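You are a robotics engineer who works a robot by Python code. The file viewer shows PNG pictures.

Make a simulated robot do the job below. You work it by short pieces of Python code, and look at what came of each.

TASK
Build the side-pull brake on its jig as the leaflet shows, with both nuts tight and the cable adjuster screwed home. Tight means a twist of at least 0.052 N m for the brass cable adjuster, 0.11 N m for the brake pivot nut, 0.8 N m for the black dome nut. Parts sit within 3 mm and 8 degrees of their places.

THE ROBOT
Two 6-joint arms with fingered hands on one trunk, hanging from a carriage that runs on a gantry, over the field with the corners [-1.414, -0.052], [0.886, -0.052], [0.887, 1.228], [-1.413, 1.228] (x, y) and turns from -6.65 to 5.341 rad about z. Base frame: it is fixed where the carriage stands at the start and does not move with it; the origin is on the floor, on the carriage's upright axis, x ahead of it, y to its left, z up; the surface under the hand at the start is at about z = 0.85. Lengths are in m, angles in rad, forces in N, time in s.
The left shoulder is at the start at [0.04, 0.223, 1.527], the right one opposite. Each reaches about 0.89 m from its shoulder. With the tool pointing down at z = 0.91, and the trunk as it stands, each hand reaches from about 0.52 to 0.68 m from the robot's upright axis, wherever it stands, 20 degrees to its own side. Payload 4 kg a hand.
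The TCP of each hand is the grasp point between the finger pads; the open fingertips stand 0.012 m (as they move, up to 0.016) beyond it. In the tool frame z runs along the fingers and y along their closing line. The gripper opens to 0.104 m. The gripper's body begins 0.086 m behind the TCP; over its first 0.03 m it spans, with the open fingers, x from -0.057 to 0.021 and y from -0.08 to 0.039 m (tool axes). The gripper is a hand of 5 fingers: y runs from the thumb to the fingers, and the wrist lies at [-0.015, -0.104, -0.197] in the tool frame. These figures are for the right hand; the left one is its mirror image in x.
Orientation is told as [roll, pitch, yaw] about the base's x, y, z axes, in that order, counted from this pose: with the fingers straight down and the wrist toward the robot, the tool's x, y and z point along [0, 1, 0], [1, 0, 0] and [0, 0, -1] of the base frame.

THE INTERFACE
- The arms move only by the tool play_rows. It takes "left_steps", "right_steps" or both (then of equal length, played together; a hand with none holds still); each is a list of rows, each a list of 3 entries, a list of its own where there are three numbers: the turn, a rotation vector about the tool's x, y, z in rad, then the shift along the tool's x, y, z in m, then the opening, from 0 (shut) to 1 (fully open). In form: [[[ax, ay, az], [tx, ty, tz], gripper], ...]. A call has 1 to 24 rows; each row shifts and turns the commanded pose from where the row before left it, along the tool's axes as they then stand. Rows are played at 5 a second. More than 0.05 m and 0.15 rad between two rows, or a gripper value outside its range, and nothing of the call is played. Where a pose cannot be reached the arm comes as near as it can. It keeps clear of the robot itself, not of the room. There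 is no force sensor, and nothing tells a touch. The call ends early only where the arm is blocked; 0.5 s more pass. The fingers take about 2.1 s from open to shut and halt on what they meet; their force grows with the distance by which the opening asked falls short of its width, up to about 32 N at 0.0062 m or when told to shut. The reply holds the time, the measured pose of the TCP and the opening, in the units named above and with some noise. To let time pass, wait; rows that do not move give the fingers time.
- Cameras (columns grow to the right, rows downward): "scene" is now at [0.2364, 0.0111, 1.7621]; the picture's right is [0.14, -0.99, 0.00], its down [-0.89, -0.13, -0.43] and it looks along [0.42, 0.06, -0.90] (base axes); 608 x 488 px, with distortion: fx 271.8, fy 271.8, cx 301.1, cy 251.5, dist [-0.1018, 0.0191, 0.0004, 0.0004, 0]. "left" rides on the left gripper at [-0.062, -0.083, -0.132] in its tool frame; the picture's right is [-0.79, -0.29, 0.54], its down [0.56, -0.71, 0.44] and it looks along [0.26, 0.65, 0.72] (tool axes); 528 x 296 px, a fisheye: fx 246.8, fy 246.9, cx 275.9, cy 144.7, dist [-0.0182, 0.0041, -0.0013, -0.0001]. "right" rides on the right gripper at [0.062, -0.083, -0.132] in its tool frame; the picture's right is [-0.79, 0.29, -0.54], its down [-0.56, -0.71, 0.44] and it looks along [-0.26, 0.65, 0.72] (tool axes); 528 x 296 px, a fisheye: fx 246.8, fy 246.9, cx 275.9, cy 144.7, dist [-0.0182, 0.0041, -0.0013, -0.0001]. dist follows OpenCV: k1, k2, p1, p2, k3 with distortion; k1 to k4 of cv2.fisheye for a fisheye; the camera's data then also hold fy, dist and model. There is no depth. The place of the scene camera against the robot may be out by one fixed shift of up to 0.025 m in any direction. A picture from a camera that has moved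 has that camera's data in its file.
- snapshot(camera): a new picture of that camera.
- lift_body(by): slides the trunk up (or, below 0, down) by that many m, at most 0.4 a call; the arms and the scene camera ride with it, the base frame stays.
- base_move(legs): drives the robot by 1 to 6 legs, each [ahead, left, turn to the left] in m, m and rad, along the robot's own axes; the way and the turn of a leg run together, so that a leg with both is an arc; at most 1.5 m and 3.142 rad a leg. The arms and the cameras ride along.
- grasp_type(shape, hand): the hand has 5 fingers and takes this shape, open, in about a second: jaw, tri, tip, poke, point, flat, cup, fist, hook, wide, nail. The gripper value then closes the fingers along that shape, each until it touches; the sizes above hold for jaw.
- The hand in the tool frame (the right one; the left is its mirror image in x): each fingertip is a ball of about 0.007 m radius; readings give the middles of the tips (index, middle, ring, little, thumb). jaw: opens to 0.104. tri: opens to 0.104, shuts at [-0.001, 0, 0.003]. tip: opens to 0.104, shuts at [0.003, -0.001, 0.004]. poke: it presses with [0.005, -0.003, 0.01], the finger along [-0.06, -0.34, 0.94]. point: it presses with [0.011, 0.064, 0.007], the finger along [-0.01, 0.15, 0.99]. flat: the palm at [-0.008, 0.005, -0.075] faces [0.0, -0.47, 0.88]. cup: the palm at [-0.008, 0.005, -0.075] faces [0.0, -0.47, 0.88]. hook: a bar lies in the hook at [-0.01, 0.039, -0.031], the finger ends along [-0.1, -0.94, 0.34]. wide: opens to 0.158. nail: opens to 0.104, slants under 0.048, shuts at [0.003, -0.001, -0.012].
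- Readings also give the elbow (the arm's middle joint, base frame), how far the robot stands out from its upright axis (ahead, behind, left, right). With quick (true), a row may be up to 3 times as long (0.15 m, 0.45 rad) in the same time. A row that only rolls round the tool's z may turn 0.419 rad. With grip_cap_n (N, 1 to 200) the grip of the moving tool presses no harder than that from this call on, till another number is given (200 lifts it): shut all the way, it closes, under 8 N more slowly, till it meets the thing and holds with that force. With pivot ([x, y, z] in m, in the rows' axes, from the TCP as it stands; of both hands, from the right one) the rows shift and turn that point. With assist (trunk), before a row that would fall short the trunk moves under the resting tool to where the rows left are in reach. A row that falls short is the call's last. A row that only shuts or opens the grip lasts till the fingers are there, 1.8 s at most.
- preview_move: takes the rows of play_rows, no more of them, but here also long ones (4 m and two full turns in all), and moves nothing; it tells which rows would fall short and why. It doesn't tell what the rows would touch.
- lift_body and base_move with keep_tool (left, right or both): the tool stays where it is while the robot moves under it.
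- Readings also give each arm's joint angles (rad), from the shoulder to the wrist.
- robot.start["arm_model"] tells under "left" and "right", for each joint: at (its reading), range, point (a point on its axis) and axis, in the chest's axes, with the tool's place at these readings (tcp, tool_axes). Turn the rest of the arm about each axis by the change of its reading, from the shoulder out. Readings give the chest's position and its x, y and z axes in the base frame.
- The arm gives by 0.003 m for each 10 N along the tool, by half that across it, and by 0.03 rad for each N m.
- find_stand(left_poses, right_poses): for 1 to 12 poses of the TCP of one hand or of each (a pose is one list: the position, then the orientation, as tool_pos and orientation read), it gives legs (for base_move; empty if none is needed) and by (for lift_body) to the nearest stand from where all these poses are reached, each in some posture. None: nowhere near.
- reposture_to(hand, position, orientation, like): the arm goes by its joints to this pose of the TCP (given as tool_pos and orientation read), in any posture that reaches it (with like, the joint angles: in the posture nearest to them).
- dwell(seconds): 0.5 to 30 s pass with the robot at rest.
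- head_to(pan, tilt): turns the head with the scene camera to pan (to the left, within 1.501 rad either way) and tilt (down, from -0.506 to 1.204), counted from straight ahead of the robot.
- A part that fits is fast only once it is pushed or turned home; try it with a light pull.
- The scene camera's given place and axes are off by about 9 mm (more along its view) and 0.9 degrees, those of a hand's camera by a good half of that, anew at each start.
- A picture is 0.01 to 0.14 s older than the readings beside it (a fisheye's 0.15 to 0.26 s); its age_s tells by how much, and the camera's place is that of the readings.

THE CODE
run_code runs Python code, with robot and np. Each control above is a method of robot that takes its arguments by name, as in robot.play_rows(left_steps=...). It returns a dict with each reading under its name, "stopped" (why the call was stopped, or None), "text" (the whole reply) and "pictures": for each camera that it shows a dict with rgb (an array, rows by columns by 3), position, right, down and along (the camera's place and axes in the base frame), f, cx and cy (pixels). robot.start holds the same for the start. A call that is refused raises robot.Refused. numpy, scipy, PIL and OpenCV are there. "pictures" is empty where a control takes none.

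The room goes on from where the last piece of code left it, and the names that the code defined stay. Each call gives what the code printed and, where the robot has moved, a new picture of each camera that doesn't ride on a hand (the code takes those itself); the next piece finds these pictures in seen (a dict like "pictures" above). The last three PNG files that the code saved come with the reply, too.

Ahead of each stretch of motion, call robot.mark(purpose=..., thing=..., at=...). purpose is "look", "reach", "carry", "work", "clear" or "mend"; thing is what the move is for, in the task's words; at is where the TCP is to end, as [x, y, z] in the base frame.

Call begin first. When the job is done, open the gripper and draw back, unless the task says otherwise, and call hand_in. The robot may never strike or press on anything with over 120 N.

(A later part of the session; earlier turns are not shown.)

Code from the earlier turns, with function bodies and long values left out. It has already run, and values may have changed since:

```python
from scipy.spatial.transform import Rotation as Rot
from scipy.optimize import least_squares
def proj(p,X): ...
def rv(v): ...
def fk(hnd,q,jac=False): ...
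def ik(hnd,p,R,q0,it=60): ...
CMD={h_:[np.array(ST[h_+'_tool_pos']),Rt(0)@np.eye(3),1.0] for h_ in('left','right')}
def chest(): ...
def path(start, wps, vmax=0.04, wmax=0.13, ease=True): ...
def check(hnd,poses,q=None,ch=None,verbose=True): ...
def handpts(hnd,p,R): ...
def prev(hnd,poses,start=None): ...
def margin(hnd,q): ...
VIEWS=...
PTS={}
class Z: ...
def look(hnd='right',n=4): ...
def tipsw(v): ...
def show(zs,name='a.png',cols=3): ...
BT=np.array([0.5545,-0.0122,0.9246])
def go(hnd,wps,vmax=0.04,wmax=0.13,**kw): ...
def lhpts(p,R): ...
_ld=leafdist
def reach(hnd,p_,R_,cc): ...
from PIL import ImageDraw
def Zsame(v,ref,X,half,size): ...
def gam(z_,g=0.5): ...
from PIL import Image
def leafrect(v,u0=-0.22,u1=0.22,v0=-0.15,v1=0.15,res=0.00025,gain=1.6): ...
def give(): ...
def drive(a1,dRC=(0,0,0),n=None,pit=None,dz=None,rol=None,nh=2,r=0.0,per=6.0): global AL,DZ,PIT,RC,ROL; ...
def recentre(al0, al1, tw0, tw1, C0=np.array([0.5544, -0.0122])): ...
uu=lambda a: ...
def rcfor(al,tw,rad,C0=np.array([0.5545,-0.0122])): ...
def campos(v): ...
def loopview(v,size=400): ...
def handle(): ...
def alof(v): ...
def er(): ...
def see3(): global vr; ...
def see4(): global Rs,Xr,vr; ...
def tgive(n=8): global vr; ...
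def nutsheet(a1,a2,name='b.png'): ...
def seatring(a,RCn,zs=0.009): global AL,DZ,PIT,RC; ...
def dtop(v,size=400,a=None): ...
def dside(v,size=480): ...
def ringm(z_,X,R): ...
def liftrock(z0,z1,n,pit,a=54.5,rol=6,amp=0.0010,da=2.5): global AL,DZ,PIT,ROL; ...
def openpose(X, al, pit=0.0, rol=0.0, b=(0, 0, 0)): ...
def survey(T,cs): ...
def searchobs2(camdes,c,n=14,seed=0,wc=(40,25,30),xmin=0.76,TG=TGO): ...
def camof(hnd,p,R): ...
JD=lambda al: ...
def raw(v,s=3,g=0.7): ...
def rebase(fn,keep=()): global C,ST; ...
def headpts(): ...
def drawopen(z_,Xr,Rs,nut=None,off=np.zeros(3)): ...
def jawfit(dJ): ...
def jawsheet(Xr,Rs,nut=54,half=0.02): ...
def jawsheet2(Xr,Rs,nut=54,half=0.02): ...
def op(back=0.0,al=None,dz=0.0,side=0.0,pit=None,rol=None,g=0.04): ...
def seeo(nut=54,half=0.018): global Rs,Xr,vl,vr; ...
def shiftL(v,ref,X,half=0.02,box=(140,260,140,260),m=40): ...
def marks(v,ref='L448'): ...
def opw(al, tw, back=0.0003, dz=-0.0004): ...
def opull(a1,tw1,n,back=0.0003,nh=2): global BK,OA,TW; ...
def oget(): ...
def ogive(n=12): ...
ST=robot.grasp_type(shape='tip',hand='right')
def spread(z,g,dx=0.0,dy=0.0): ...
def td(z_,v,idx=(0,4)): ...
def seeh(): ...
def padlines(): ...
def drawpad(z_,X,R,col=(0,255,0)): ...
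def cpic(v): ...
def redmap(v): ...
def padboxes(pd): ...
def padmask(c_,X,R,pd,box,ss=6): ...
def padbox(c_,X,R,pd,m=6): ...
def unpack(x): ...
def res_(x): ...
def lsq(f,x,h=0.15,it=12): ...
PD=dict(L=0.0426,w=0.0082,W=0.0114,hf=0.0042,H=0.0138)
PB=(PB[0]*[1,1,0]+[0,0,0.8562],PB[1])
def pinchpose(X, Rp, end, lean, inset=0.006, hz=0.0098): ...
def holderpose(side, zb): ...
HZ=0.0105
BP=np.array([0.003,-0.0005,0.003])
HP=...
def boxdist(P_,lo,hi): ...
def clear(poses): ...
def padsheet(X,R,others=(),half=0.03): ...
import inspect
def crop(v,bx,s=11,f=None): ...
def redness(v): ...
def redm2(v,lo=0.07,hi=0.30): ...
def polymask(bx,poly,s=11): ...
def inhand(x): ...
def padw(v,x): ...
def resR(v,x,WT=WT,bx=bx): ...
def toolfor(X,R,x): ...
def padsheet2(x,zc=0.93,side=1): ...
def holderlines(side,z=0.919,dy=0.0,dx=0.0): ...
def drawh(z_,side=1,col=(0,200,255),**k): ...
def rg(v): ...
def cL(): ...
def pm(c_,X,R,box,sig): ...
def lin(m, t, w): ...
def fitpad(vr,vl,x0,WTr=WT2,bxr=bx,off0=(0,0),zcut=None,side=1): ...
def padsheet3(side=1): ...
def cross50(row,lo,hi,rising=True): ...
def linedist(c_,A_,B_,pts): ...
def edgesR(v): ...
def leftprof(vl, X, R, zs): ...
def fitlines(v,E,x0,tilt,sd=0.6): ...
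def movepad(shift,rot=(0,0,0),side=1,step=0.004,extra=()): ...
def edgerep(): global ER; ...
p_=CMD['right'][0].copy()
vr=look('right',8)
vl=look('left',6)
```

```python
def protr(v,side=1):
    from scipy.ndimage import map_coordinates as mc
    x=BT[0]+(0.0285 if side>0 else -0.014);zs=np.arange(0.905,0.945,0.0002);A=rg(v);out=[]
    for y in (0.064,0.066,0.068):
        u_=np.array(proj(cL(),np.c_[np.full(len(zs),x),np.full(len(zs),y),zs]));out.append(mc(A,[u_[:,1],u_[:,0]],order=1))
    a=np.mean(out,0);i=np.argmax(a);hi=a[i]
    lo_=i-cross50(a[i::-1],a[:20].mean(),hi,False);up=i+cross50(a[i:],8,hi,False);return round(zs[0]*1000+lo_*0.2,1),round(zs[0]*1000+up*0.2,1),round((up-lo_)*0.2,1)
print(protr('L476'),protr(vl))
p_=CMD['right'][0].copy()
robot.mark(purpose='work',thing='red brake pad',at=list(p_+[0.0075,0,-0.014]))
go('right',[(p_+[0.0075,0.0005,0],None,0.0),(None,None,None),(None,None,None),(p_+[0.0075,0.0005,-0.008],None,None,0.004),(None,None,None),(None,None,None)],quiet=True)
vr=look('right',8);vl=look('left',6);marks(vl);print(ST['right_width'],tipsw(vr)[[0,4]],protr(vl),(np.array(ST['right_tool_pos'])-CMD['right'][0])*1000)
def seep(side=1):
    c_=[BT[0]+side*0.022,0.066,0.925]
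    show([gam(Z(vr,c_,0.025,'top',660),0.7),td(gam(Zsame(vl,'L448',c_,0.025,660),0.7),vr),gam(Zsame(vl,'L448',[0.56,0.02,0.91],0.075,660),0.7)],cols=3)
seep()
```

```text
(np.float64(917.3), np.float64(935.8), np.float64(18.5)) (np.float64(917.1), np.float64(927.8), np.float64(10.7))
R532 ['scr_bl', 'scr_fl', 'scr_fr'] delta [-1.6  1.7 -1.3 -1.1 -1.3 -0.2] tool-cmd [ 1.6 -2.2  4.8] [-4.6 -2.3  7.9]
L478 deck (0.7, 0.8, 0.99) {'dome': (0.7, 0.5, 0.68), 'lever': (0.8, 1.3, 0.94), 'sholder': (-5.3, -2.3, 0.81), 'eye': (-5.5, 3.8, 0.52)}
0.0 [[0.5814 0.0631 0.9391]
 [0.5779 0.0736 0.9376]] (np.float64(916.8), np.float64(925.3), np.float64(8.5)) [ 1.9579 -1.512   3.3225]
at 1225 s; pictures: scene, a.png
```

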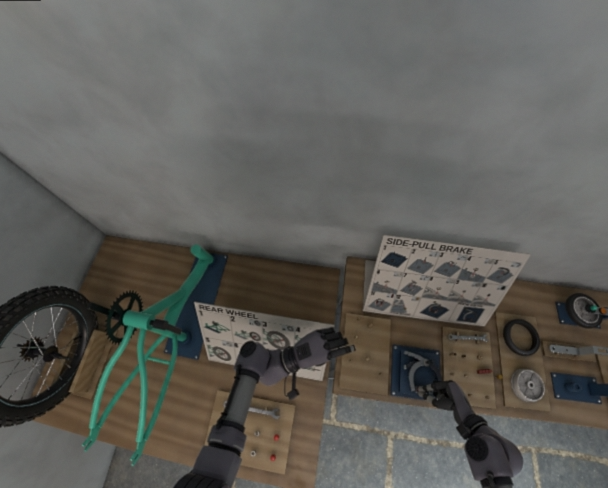

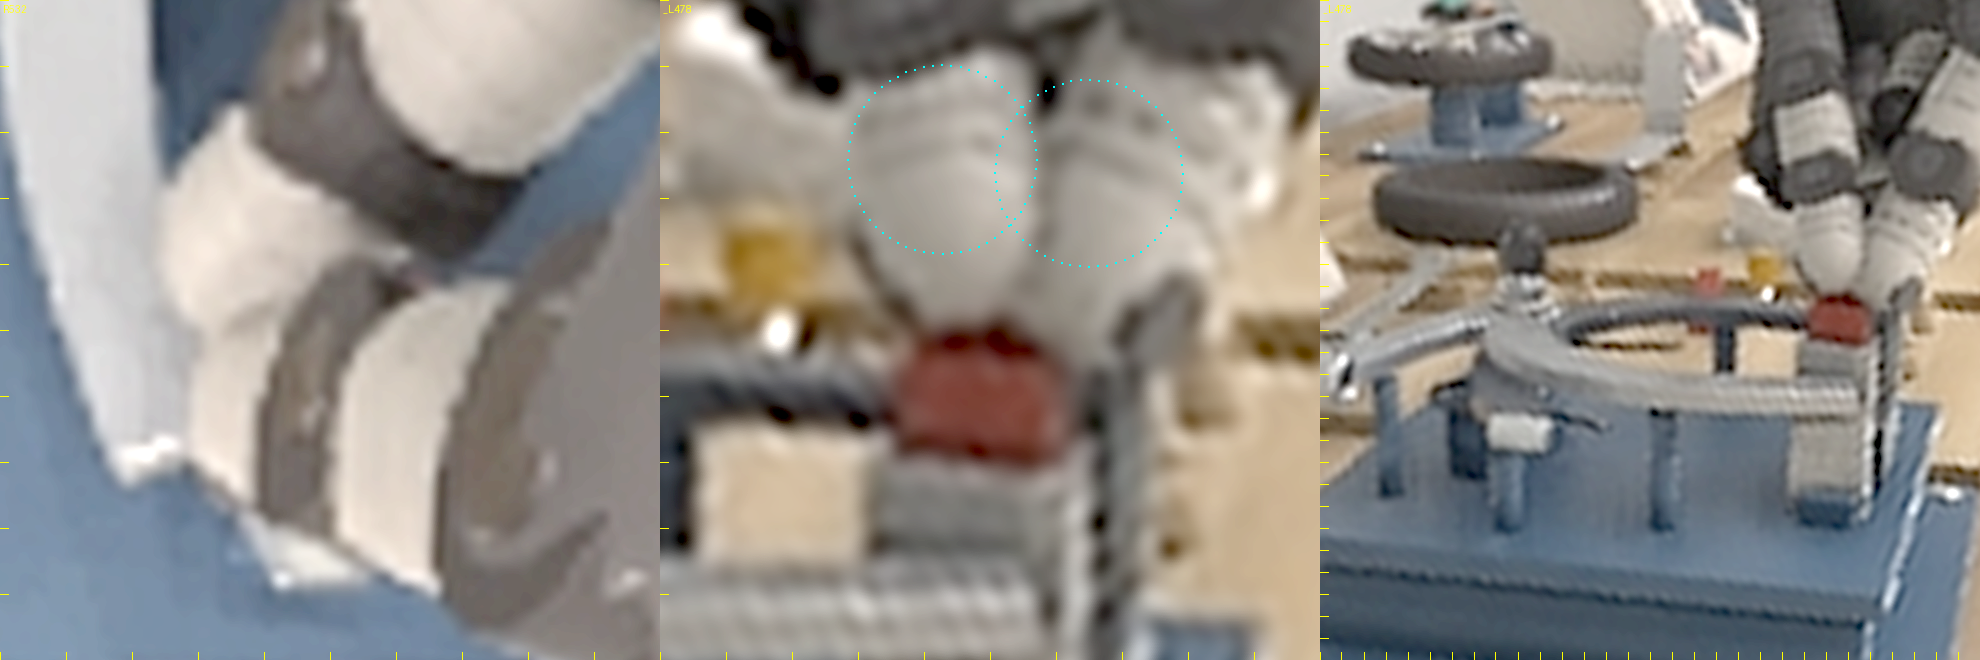

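```python
def press(dz,side=1,step=0.002,dx=0,dy=0):
    global vr,vl
    go('right',[(CMD['right'][0]+[dx,dy,-dz],None,None,step),(None,None,None),(None,None,None)],quiet=True)
    vr=look('right',6);vl=look('left',6);marks(vl);print(ST['right_width'],tipsw(vr)[[0,4]].round(4).tolist(),VIEWS[vr][1]['tips'][[0,4]].tolist(),protr(vl,side),((np.array(ST['right_tool_pos'])-CMD['right'][0])*1000).round(1));seep(side)
press(0.004)
```

```text
R533 ['scr_fr'] delta [-1.   1.4  0.  -0.8 -0.6  0.4] tool-cmd [ 2.4 -3.5  8.1] [-10.2  -5.    9.7]
L479 deck (0.9, 0.6, 0.99) {'dome': (2.0, -0.2, 0.67), 'lever': (0.7, 1.2, 0.97), 'sholder': (-5.1, -2.3, 0.82), 'eye': (-5.6, 3.8, 0.53)}
0.0 [[0.5806, 0.0647, 0.9392], [0.5787, 0.0732, 0.9347]] [[0.0049, -0.0013, 0.0024], [-0.002, -0.0081, 0.0041]] (np.float64(916.6), np.float64(924.6), np.float64(8.0)) [ 2.9 -3.9  5.6]
at 1226 s; pictures: scene, a.png
```

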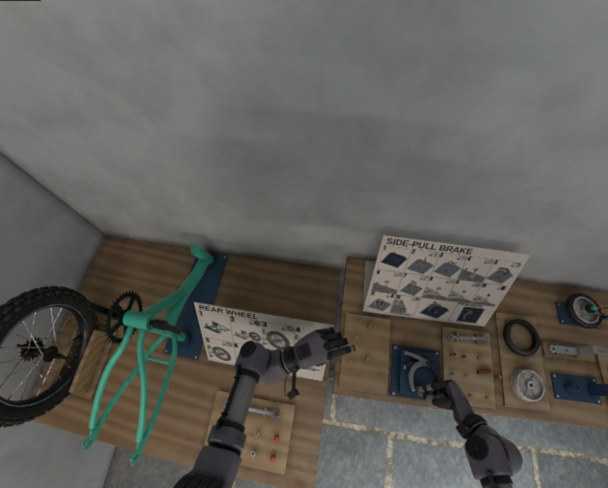

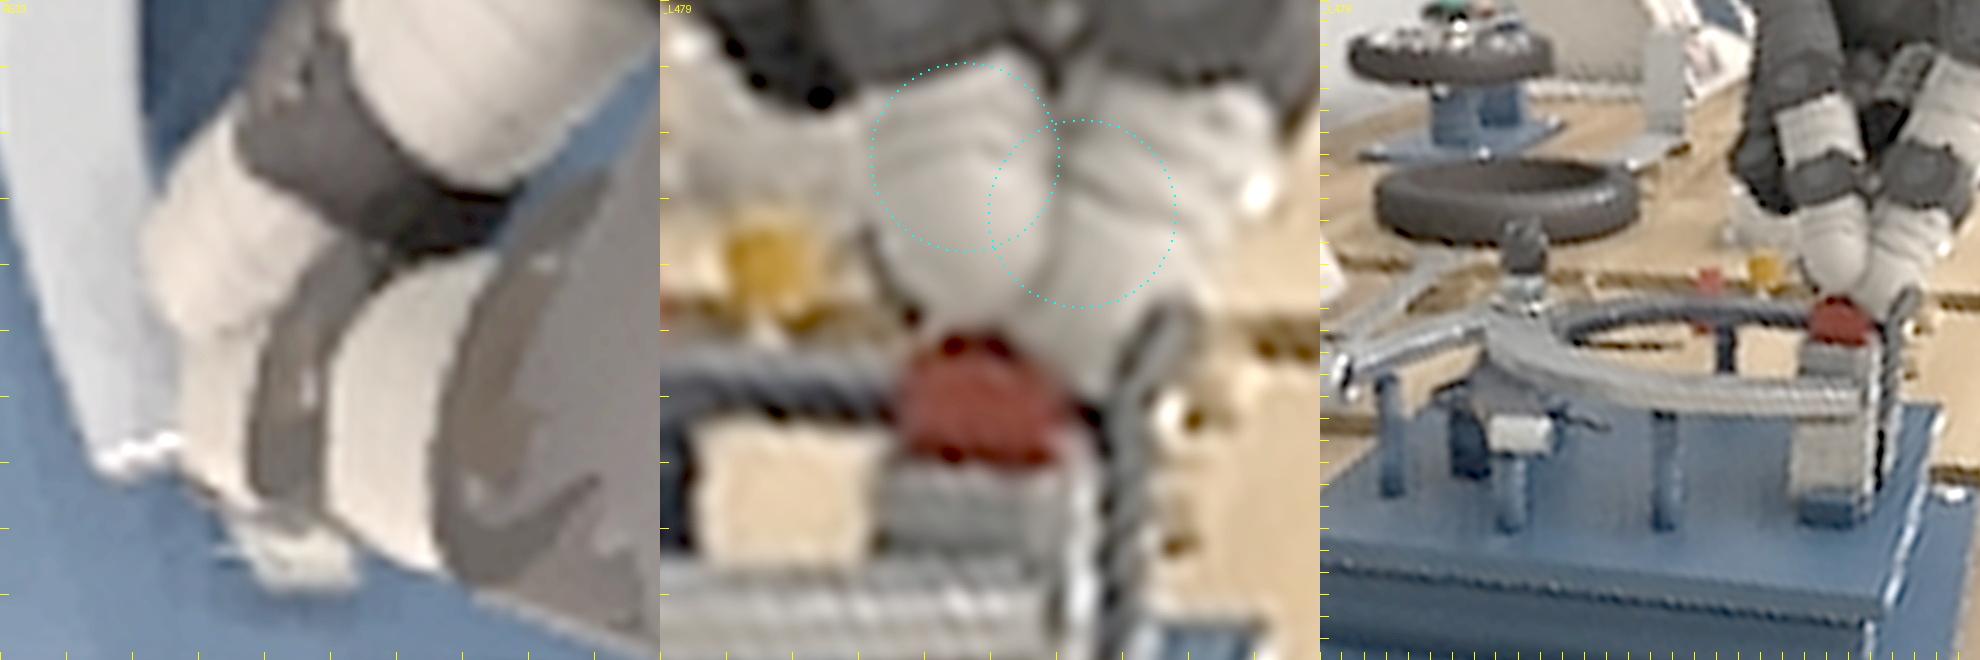

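```python
go('right',[(CMD['right'][0]+[0,0.0005,-0.0035],None,None,0.002),(None,None,None),(None,None,None)],quiet=True,grip_cap_n=20)
vr=look('right',6);vl=look('left',6);marks(vl);print(ST['right_width'],tipsw(vr)[[0,4]].round(4).tolist(),VIEWS[vr][1]['tips'][[0,4]].tolist(),protr(vl),((np.array(ST['right_tool_pos'])-CMD['right'][0])*1000).round(1));seep()
```

```text
R534 ['scr_fl', 'scr_fr'] delta [ 0.1  1.8 -0.3 -1.1 -0.  -0.4] tool-cmd [ 1.3 -5.1 11.1] [-12.  -11.    8.8]
L480 deck (1.0, 0.4, 0.99) {'dome': (0.7, 0.5, 0.67), 'lever': (0.8, 1.2, 0.97), 'sholder': (-5.1, -2.3, 0.82), 'eye': (-5.7, 3.6, 0.47)}
0.0 [[0.5794, 0.0636, 0.9388], [0.5778, 0.0727, 0.9338]] [[0.0049, -0.0013, 0.0024], [-0.0024, -0.0086, 0.0046]] (np.float64(916.5), np.float64(924.5), np.float64(8.0)) [ 2.6 -4.9  8.8]
at 1227 s; pictures: scene, a.png
```

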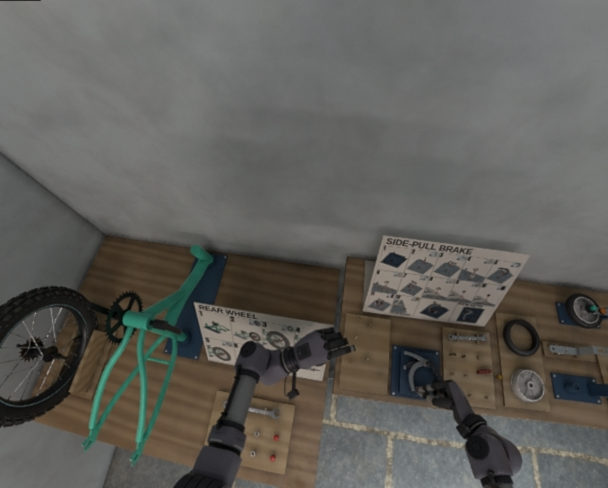

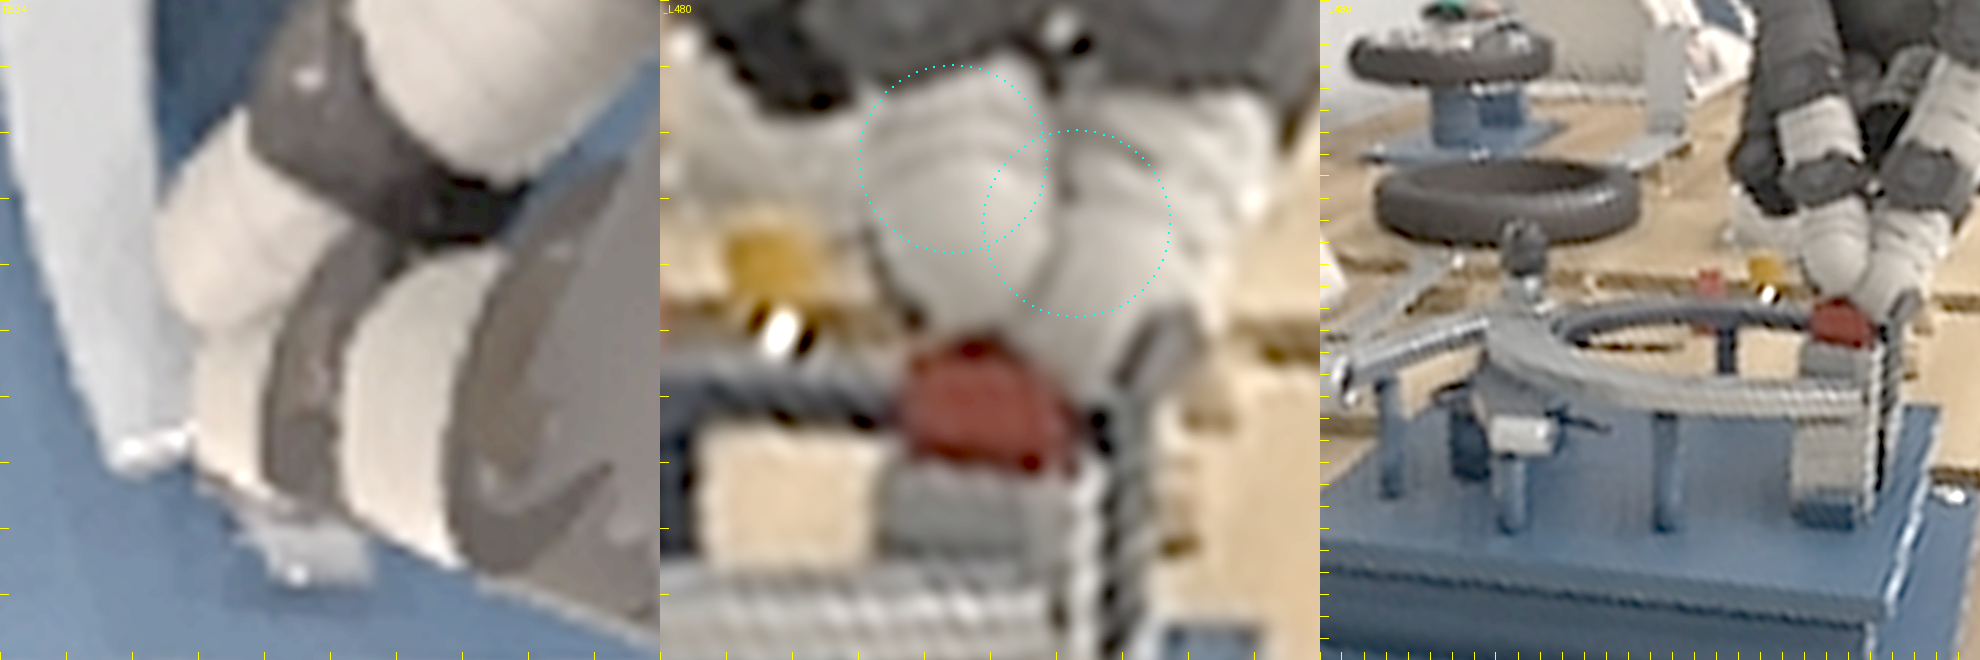

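```python
import linecache
im=leafrect('R3');Image.fromarray(im).save('a.png')
im=leafrect('R92',gain=1.3);Image.fromarray(im).save('b.png')
```

```text
at 1227 s; pictures: a.png, b.png
```

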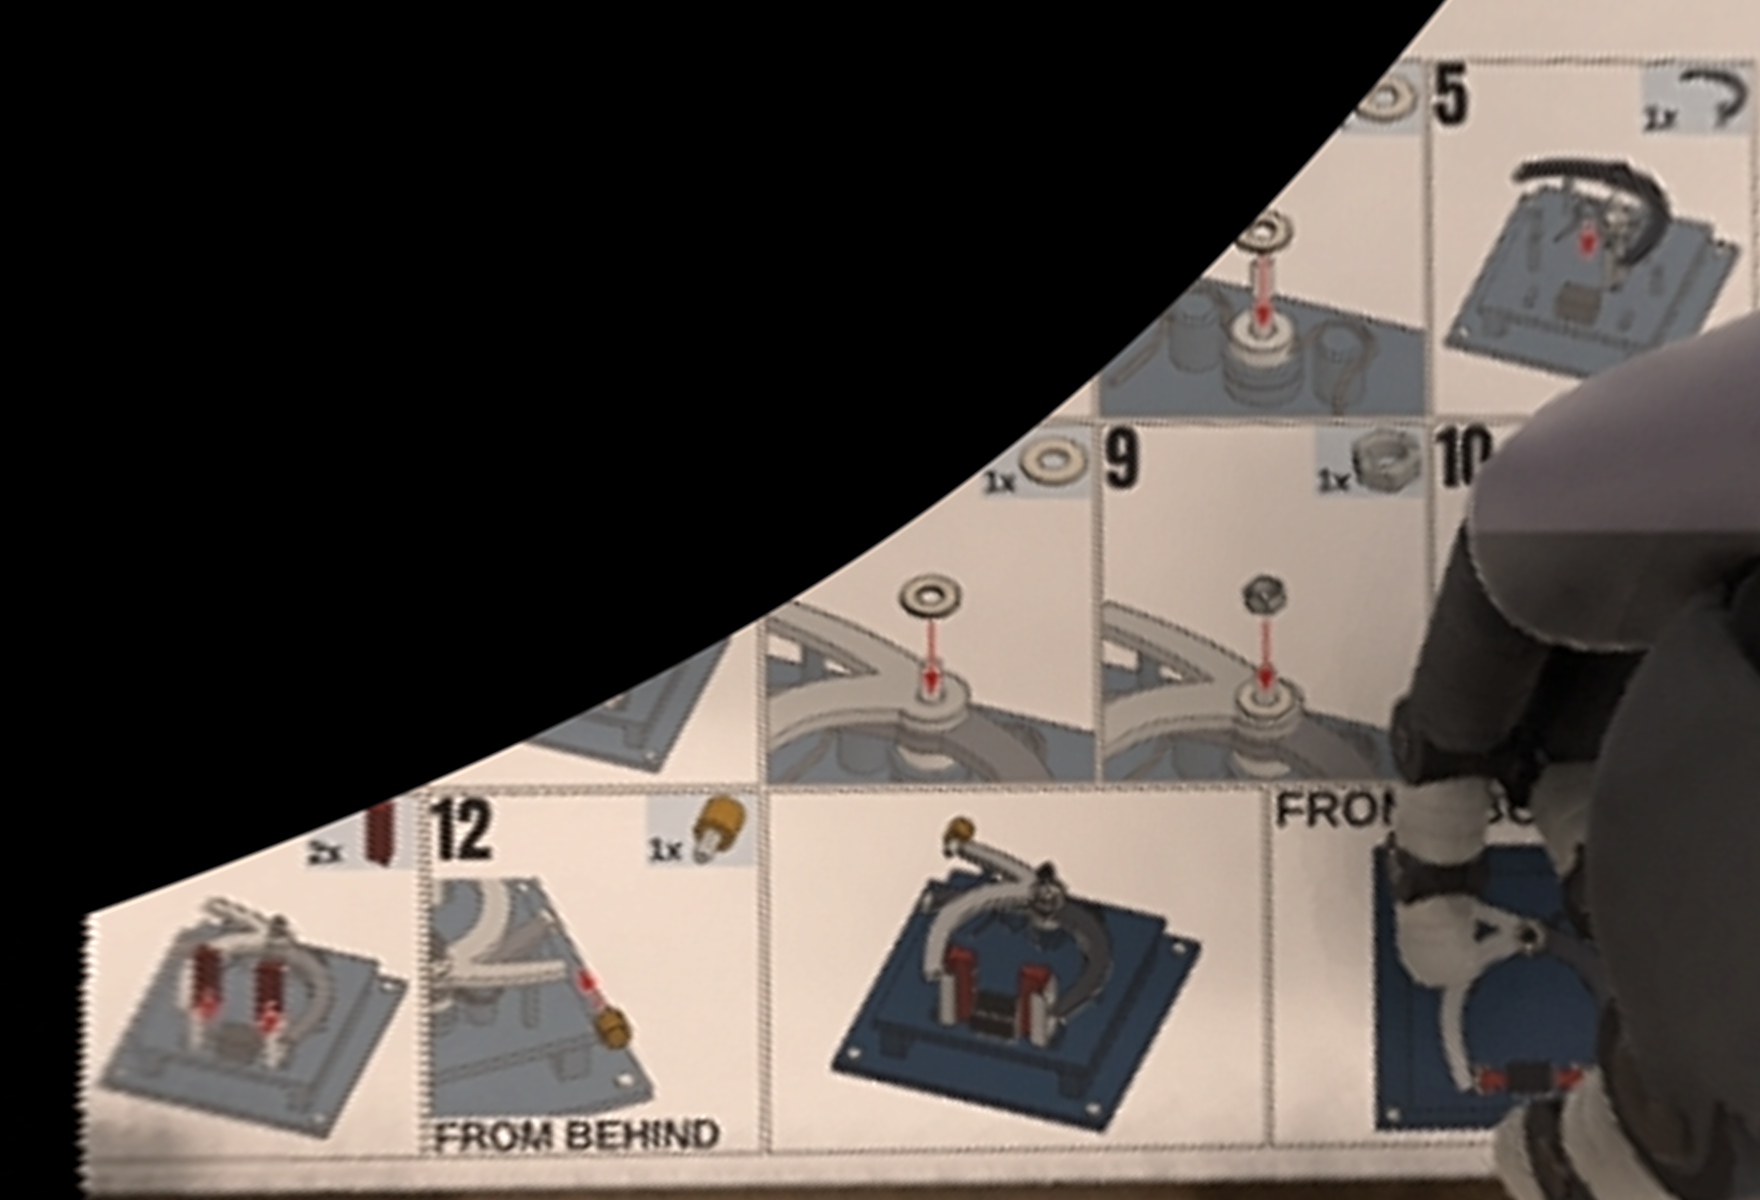

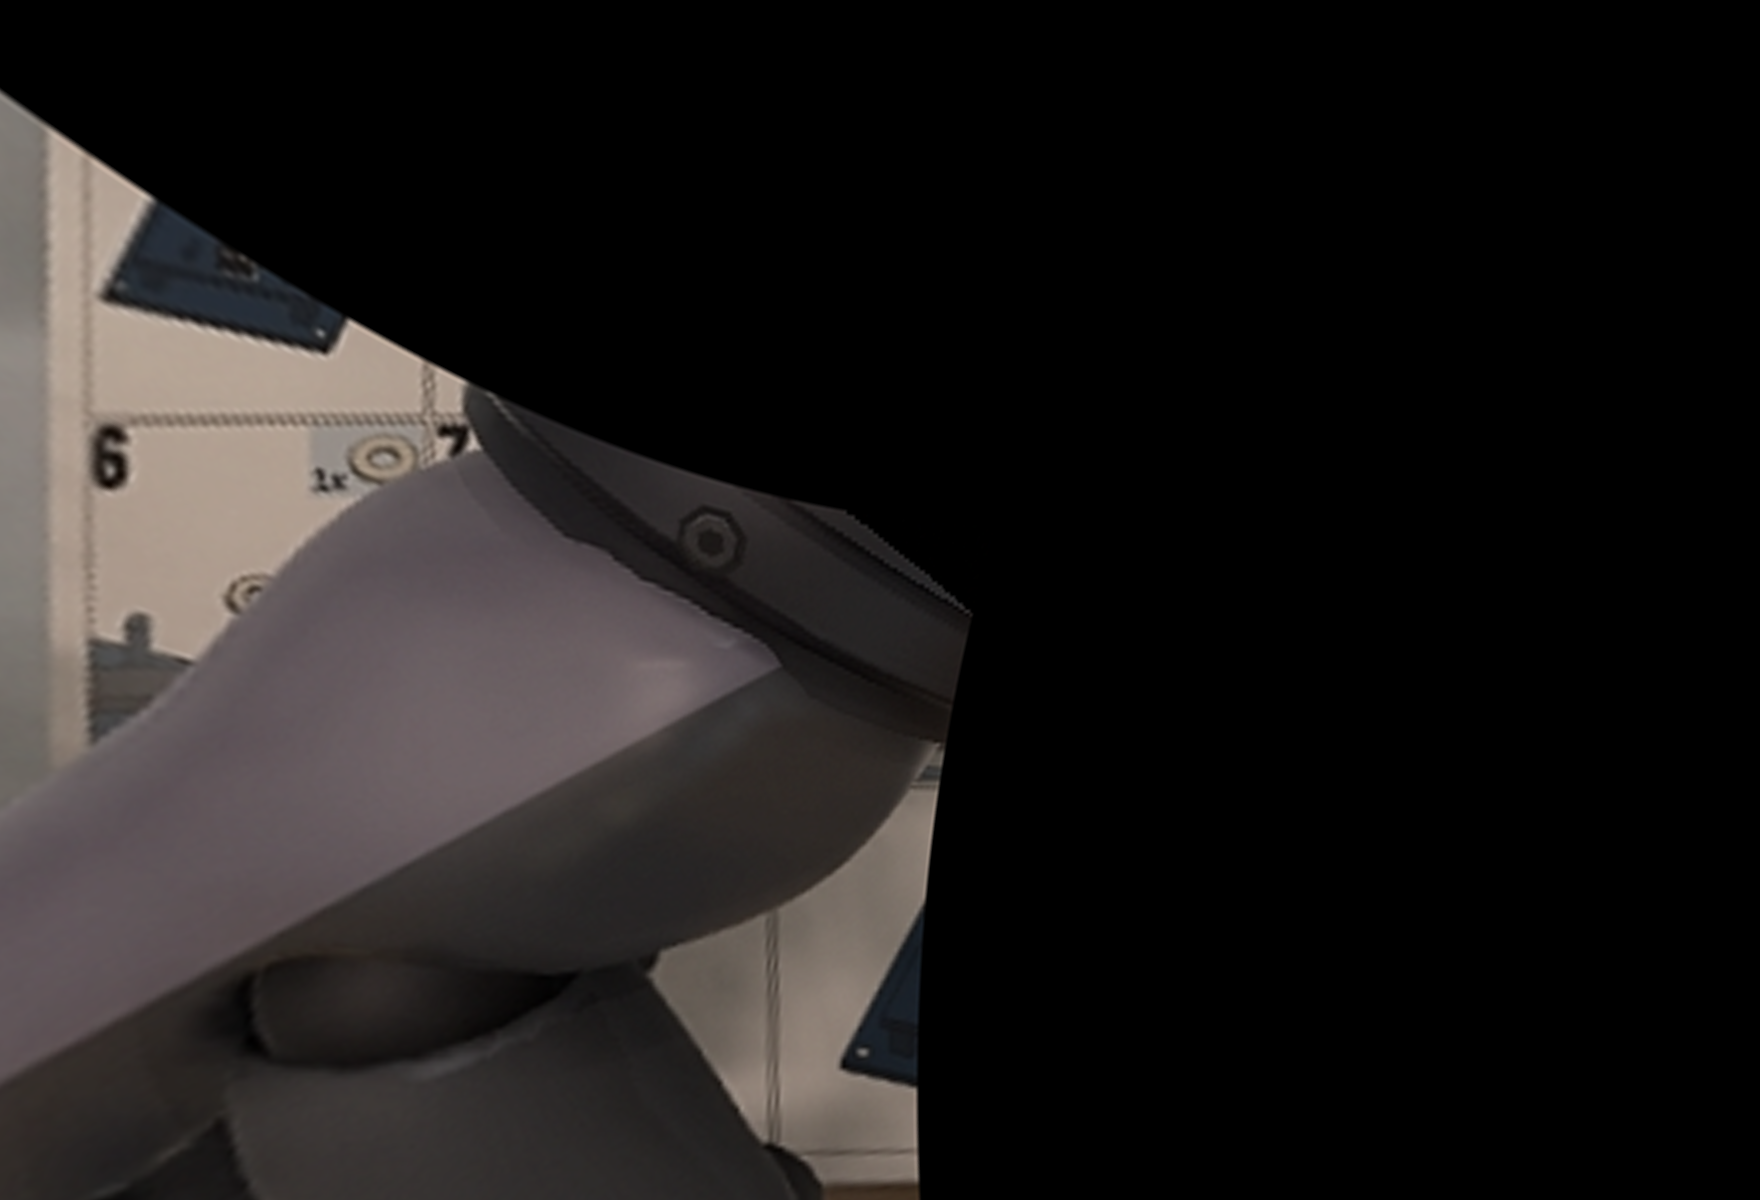

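```python
cu,cv_=-0.22+1015*0.00025,0.15-975*0.00025
im=leafrect('R3',cu-0.05,cu+0.05,cv_-0.045,cv_+0.045,0.00008,gain=1.0);im=(255*(im/170.).clip(0,1)**0.65).astype(np.uint8);Image.fromarray(im).save('a.png');print(im.shape)
print({k:np.round(a,4).tolist() for k,a in PTS.items() if k.startswith(('scr','deck','dk'))})
```

```text
(1125, 1250, 3)
{'scr_bl': [0.6309, -0.0533, 0.8543], 'scr_br': [0.4932, -0.0528, 0.855], 'scr_fl': [0.6307, 0.0844, 0.8552], 'scr_fr': [0.4933, 0.0847, 0.8549]}
at 1227 s; pictures: a.png
```

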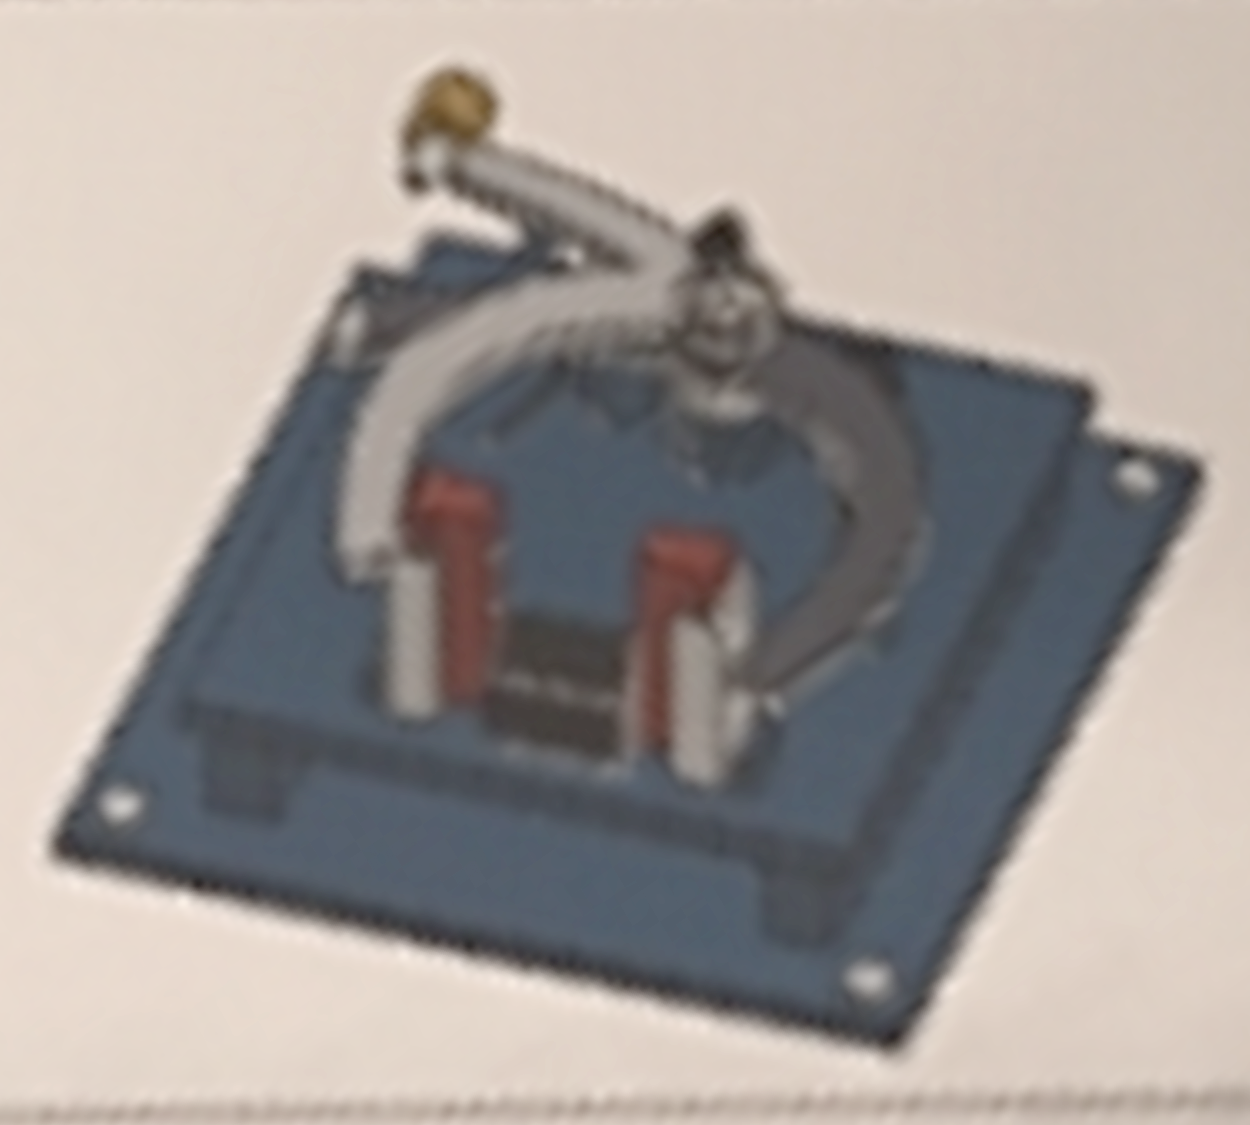

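```python
P3=np.array([[0.6307,0.0844,0.855],[0.4933,0.0847,0.855],[0.4932,-0.0528,0.855],[0.622,0.0825,0.88],[0.499,0.0825,0.88],[0.499,-0.0465,0.88],[0.622,-0.0465,0.88],[0.5545,-0.0122,0.932]])
U2=np.array([[120,803],[868,978],[1135,476],[185,697],[862,852],[1092,385],[360,265],[725,212.]])
def dcam(x,P):
    az,el,ro,s_,u0,v0,k,asp=x;f_=np.array([-np.sin(az)*np.cos(el),-np.cos(az)*np.cos(el),-np.sin(el)]);r_=np.cross(f_,[0,0,1]);r_/=np.linalg.norm(r_);dn=np.cross(f_,r_)
    q=np.atleast_2d(P)-[0.56,0.015,0.88];a,b,c=q@r_,q@dn,q@f_;a,b=a/(1+k*c),b/(1+k*c)
    return np.c_[u0+s_*(a*np.cos(ro)-b*np.sin(ro)),v0+s_*asp*(a*np.sin(ro)+b*np.cos(ro))]
s_=least_squares(lambda x:np.r_[(dcam(x,P3)-U2).ravel(),(x[7]-1)*100],[-0.35,0.8,0,5800,630,560,0.3,1]);print(s_.x.round(3),s_.fun.round(0));DC=s_.x
I_=Image.fromarray(im);D_=ImageDraw.Draw(I_)
def dl(P,c):D_.line([tuple(p) for p in dcam(DC,np.array(P))],fill=c,width=1)
for sd_ in (1,-1):
    X,R=holderpose(sd_,0.926-PD['L'])
    for l_ in padlines()[:2]:dl(X+l_@R.T,(0,255,0))
    for z in (0.919,0.881):
        l_=holderlines(sd_,z)[1];dl(np.r_[l_,l_[:1]],(0,220,255))
t_=np.linspace(0,2*np.pi,40)
for y_,r_ in ((-0.037,0.0065),(-0.050,0.0065),(-0.021,0.003)):dl(np.c_[0.617+r_*np.cos(t_),np.full(40,y_),0.9095+r_*np.sin(t_)],(255,0,255))
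I_.save('a.png')
```

```text
[  -0.248    0.692    0.048 5915.869  631.303  540.828   -0.55     0.989] [ -2.   9.  17. -10.  -5.  15.  -6.   6.  -1.  -9.  -5.   7.  11. -26.  -8.   7.  -1.]
at 1227 s; pictures: a.png
```

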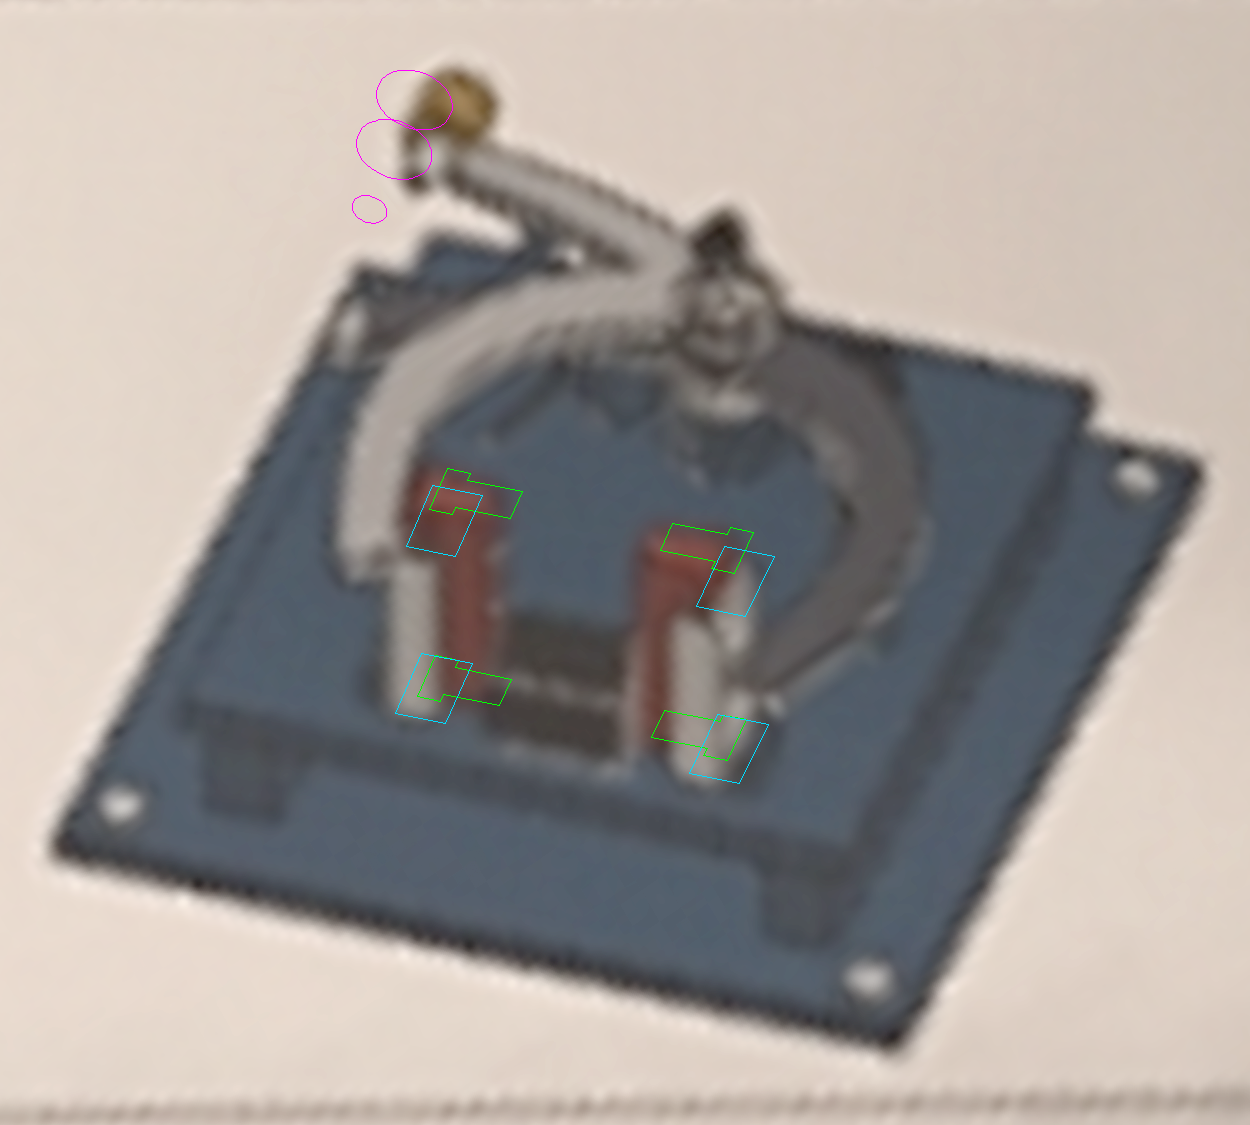

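```python
LB=-25
pkB,RkB=pinchpose(*PB,-1,LB,hz=HZ)
p0,R0_=CMD['right'][0].copy(),CMD['right'][1].copy();aa=Rot.from_matrix(R0_.T@RkB).as_rotvec()
wps=[(p0+[-0.002,0,0.02],None,0.0,0.012),(p0+[-0.03,0,0.04],None,0.06),(np.array([0.42,0.02,0.955]),R0_@rv(0.7*aa),0.15),(pkB-BP+[0.0,0,0.022],RkB,0.15,0.025)]
poses=path(CMD['right'],wps,0.035,0.12);print(len(poses),check('right',poses,verbose=False));clear(poses[2:]);print(prev('right',poses))
for lb in (-25,-30,-35,-40):
    a=pinchpose(*PB,-1,lb,hz=HZ);P_=[(a[0]-BP+[0,0,z],a[1],0.1) for z in (0.022,0.01,0)]
    print(lb,check('right',P_,verbose=False))
P_=[(lambda a:(a[0]-BP,a[1],0.05))(pinchpose(*holderpose(-1,z),-1,LB,hz=HZ)) for z in (0.928,0.91,0.895)];print(check('right',P_,verbose=False));clear(P_);print(HP.round(3))
print(P_[-1][0]+BP+HP@P_[-1][1].T)
```

```text
12 (np.float64(0.01875158078058281), np.float64(0.3747981081588192), np.float64(0.4355907316468737), array([ 0.214 ,  0.7207,  0.4097,  1.8451, -0.9604, -1.1672]))
to brake [0.034 0.081 0.113 0.096 0.161 0.054 0.054 0.062 0.087 0.137 0.201 0.217 0.243] 
lowest [0.881 0.932 0.969 0.941 1.005 0.912 0.911 0.912 0.936 0.977 1.041 1.064 1.068]
right hand would fall short: row 12 (row 12: the arm is stretched; short by 0.003 m and 0.0 rad; another posture of the arm reaches the last pose; with assist the robot looks for a place from which the rows are in reach)
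-25 (np.float64(0.04799324522394581), np.float64(0.2985700790248165), np.float64(1.4625199209751836), array([ 0.2478,  0.6844,  0.3335,  1.8649, -0.9817, -1.2291]))
-30 (np.float64(0.07289933640793674), np.float64(0.3508718044917673), np.float64(1.4102181955082327), array([ 0.2229,  0.6858,  0.3858,  1.8748, -1.0606, -1.1415]))
-35 (np.float64(0.10783840610260309), np.float64(0.38552241377703794), np.float64(1.3755675862229622), array([ 0.2021,  0.6829,  0.4204,  1.9044, -1.1669, -1.0604]))
-40 (np.float64(0.1401575861634005), np.float64(0.4122442881690736), np.float64(1.3488457118309265), array([ 0.1844,  0.6801,  0.4472,  1.9347, -1.2734, -0.9787]))
(np.float64(1.1142801565081906e-06), np.float64(0.1301961522968916), np.float64(3.141373312664583), array([-0.4705, -0.0477,  1.1375, -2.0977, -1.0187,  1.4617]))
to brake [0.01  0.022 0.038 0.031 0.061 0.053 0.076 0.096 0.098 0.117 0.089 0.115 0.164] 
lowest [0.931 0.943 0.959 0.932 0.947 0.974 0.997 1.017 1.019 1.03  0.917 0.909 1.005]
[[ 0.     0.     0.014]
 [ 0.021  0.035 -0.035]
 [ 0.024  0.045 -0.075]
 [ 0.015 -0.04  -0.045]
 [ 0.024 -0.06  -0.11 ]
 [-0.015  0.045 -0.03 ]
 [-0.038  0.04  -0.04 ]
 [-0.058  0.035 -0.05 ]
 [-0.058  0.    -0.075]
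 [-0.058 -0.03  -0.12 ]
 [ 0.062 -0.083 -0.132]
 [ 0.075 -0.1   -0.15 ]
 [-0.015 -0.104 -0.197]]
[[0.5289 0.0653 0.9311]
 [0.5806 0.0303 0.9426]
 [0.6177 0.0232 0.9595]
 [0.5897 0.105  0.9323]
 [0.6529 0.1273 0.9466]
 [0.5603 0.0294 0.9744]
 [0.5597 0.0408 0.9972]
 [0.5604 0.0515 1.0175]
 [0.5841 0.0873 1.0188]
 [0.6258 0.12   1.0298]
 [0.6898 0.1417 0.9168]
 [0.7122 0.1563 0.9086]
 [0.7163 0.1868 1.0055]]
at 1227 s; pictures: scene
```

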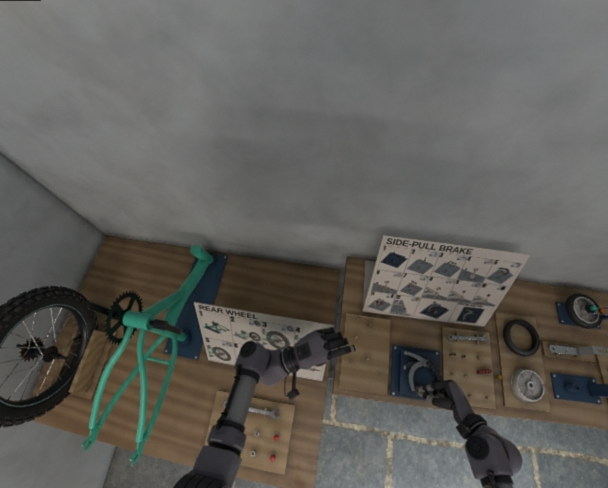

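```python
robot.mark(purpose='clear',thing='red brake pad',at=list(p0+[-0.02,0,0.04]))
go('right',[(p0+[-0.002,0,0.02],None,0.0,0.012),(p0+[-0.02,0,0.04],None,0.1),(None,None,None),(None,None,None)],quiet=True,grip_cap_n=8)
vr=look('right',6);vl=look('left',6);marks(vl);print(protr(vl));seep()
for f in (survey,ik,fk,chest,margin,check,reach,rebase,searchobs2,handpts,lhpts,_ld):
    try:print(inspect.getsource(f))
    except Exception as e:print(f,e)
```

```text
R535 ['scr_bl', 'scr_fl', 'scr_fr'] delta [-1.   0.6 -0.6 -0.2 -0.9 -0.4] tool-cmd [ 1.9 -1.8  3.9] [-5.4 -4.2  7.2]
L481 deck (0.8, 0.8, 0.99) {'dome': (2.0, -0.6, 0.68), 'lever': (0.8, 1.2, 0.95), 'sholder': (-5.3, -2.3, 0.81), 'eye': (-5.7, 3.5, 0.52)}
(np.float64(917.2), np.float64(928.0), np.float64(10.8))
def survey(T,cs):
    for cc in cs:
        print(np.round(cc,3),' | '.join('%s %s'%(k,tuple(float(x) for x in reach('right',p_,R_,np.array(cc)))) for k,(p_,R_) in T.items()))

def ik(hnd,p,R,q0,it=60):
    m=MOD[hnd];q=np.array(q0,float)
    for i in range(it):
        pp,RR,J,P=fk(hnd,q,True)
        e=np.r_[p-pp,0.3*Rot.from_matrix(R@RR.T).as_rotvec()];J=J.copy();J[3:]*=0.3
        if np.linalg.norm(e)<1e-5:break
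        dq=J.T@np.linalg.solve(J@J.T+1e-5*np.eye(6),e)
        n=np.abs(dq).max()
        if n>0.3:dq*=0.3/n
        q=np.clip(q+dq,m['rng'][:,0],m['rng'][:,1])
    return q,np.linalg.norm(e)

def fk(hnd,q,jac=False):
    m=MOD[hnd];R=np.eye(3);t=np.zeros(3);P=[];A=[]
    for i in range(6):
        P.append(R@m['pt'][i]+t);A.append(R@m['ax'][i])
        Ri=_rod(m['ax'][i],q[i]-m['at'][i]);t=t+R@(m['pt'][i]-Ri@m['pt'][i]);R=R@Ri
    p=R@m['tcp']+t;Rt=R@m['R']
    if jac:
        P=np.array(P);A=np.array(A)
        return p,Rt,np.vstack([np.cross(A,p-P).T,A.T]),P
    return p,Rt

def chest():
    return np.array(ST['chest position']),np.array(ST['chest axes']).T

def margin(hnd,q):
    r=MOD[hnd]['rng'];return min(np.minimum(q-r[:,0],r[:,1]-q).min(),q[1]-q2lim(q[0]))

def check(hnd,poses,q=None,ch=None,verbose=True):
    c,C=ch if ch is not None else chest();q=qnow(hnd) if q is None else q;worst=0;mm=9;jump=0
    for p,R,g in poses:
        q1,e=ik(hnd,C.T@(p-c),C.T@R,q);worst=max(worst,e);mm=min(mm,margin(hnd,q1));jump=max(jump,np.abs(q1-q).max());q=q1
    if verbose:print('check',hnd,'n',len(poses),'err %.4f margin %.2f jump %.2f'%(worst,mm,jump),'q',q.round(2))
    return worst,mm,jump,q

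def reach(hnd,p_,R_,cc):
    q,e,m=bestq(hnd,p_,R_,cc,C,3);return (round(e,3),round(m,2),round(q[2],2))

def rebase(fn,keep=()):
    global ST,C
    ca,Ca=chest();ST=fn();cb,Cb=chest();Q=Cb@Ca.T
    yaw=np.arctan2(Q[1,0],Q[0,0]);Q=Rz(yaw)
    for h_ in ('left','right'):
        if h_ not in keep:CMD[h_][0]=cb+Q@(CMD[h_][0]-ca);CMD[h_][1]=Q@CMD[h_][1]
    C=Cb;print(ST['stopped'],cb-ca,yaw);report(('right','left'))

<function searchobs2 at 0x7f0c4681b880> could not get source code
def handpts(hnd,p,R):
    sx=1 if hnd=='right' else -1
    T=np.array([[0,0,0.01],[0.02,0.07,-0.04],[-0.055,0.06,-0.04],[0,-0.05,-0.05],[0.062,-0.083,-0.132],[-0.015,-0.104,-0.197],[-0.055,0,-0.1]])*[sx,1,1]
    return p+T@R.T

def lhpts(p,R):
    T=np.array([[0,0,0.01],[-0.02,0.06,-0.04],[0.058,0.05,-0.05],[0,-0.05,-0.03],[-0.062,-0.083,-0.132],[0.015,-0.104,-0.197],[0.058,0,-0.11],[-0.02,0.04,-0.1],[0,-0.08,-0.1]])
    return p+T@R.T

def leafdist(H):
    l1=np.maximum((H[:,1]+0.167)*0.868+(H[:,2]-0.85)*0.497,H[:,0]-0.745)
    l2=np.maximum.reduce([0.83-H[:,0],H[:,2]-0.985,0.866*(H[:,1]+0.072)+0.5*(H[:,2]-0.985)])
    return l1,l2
at 1228 s; pictures: scene, a.png
```

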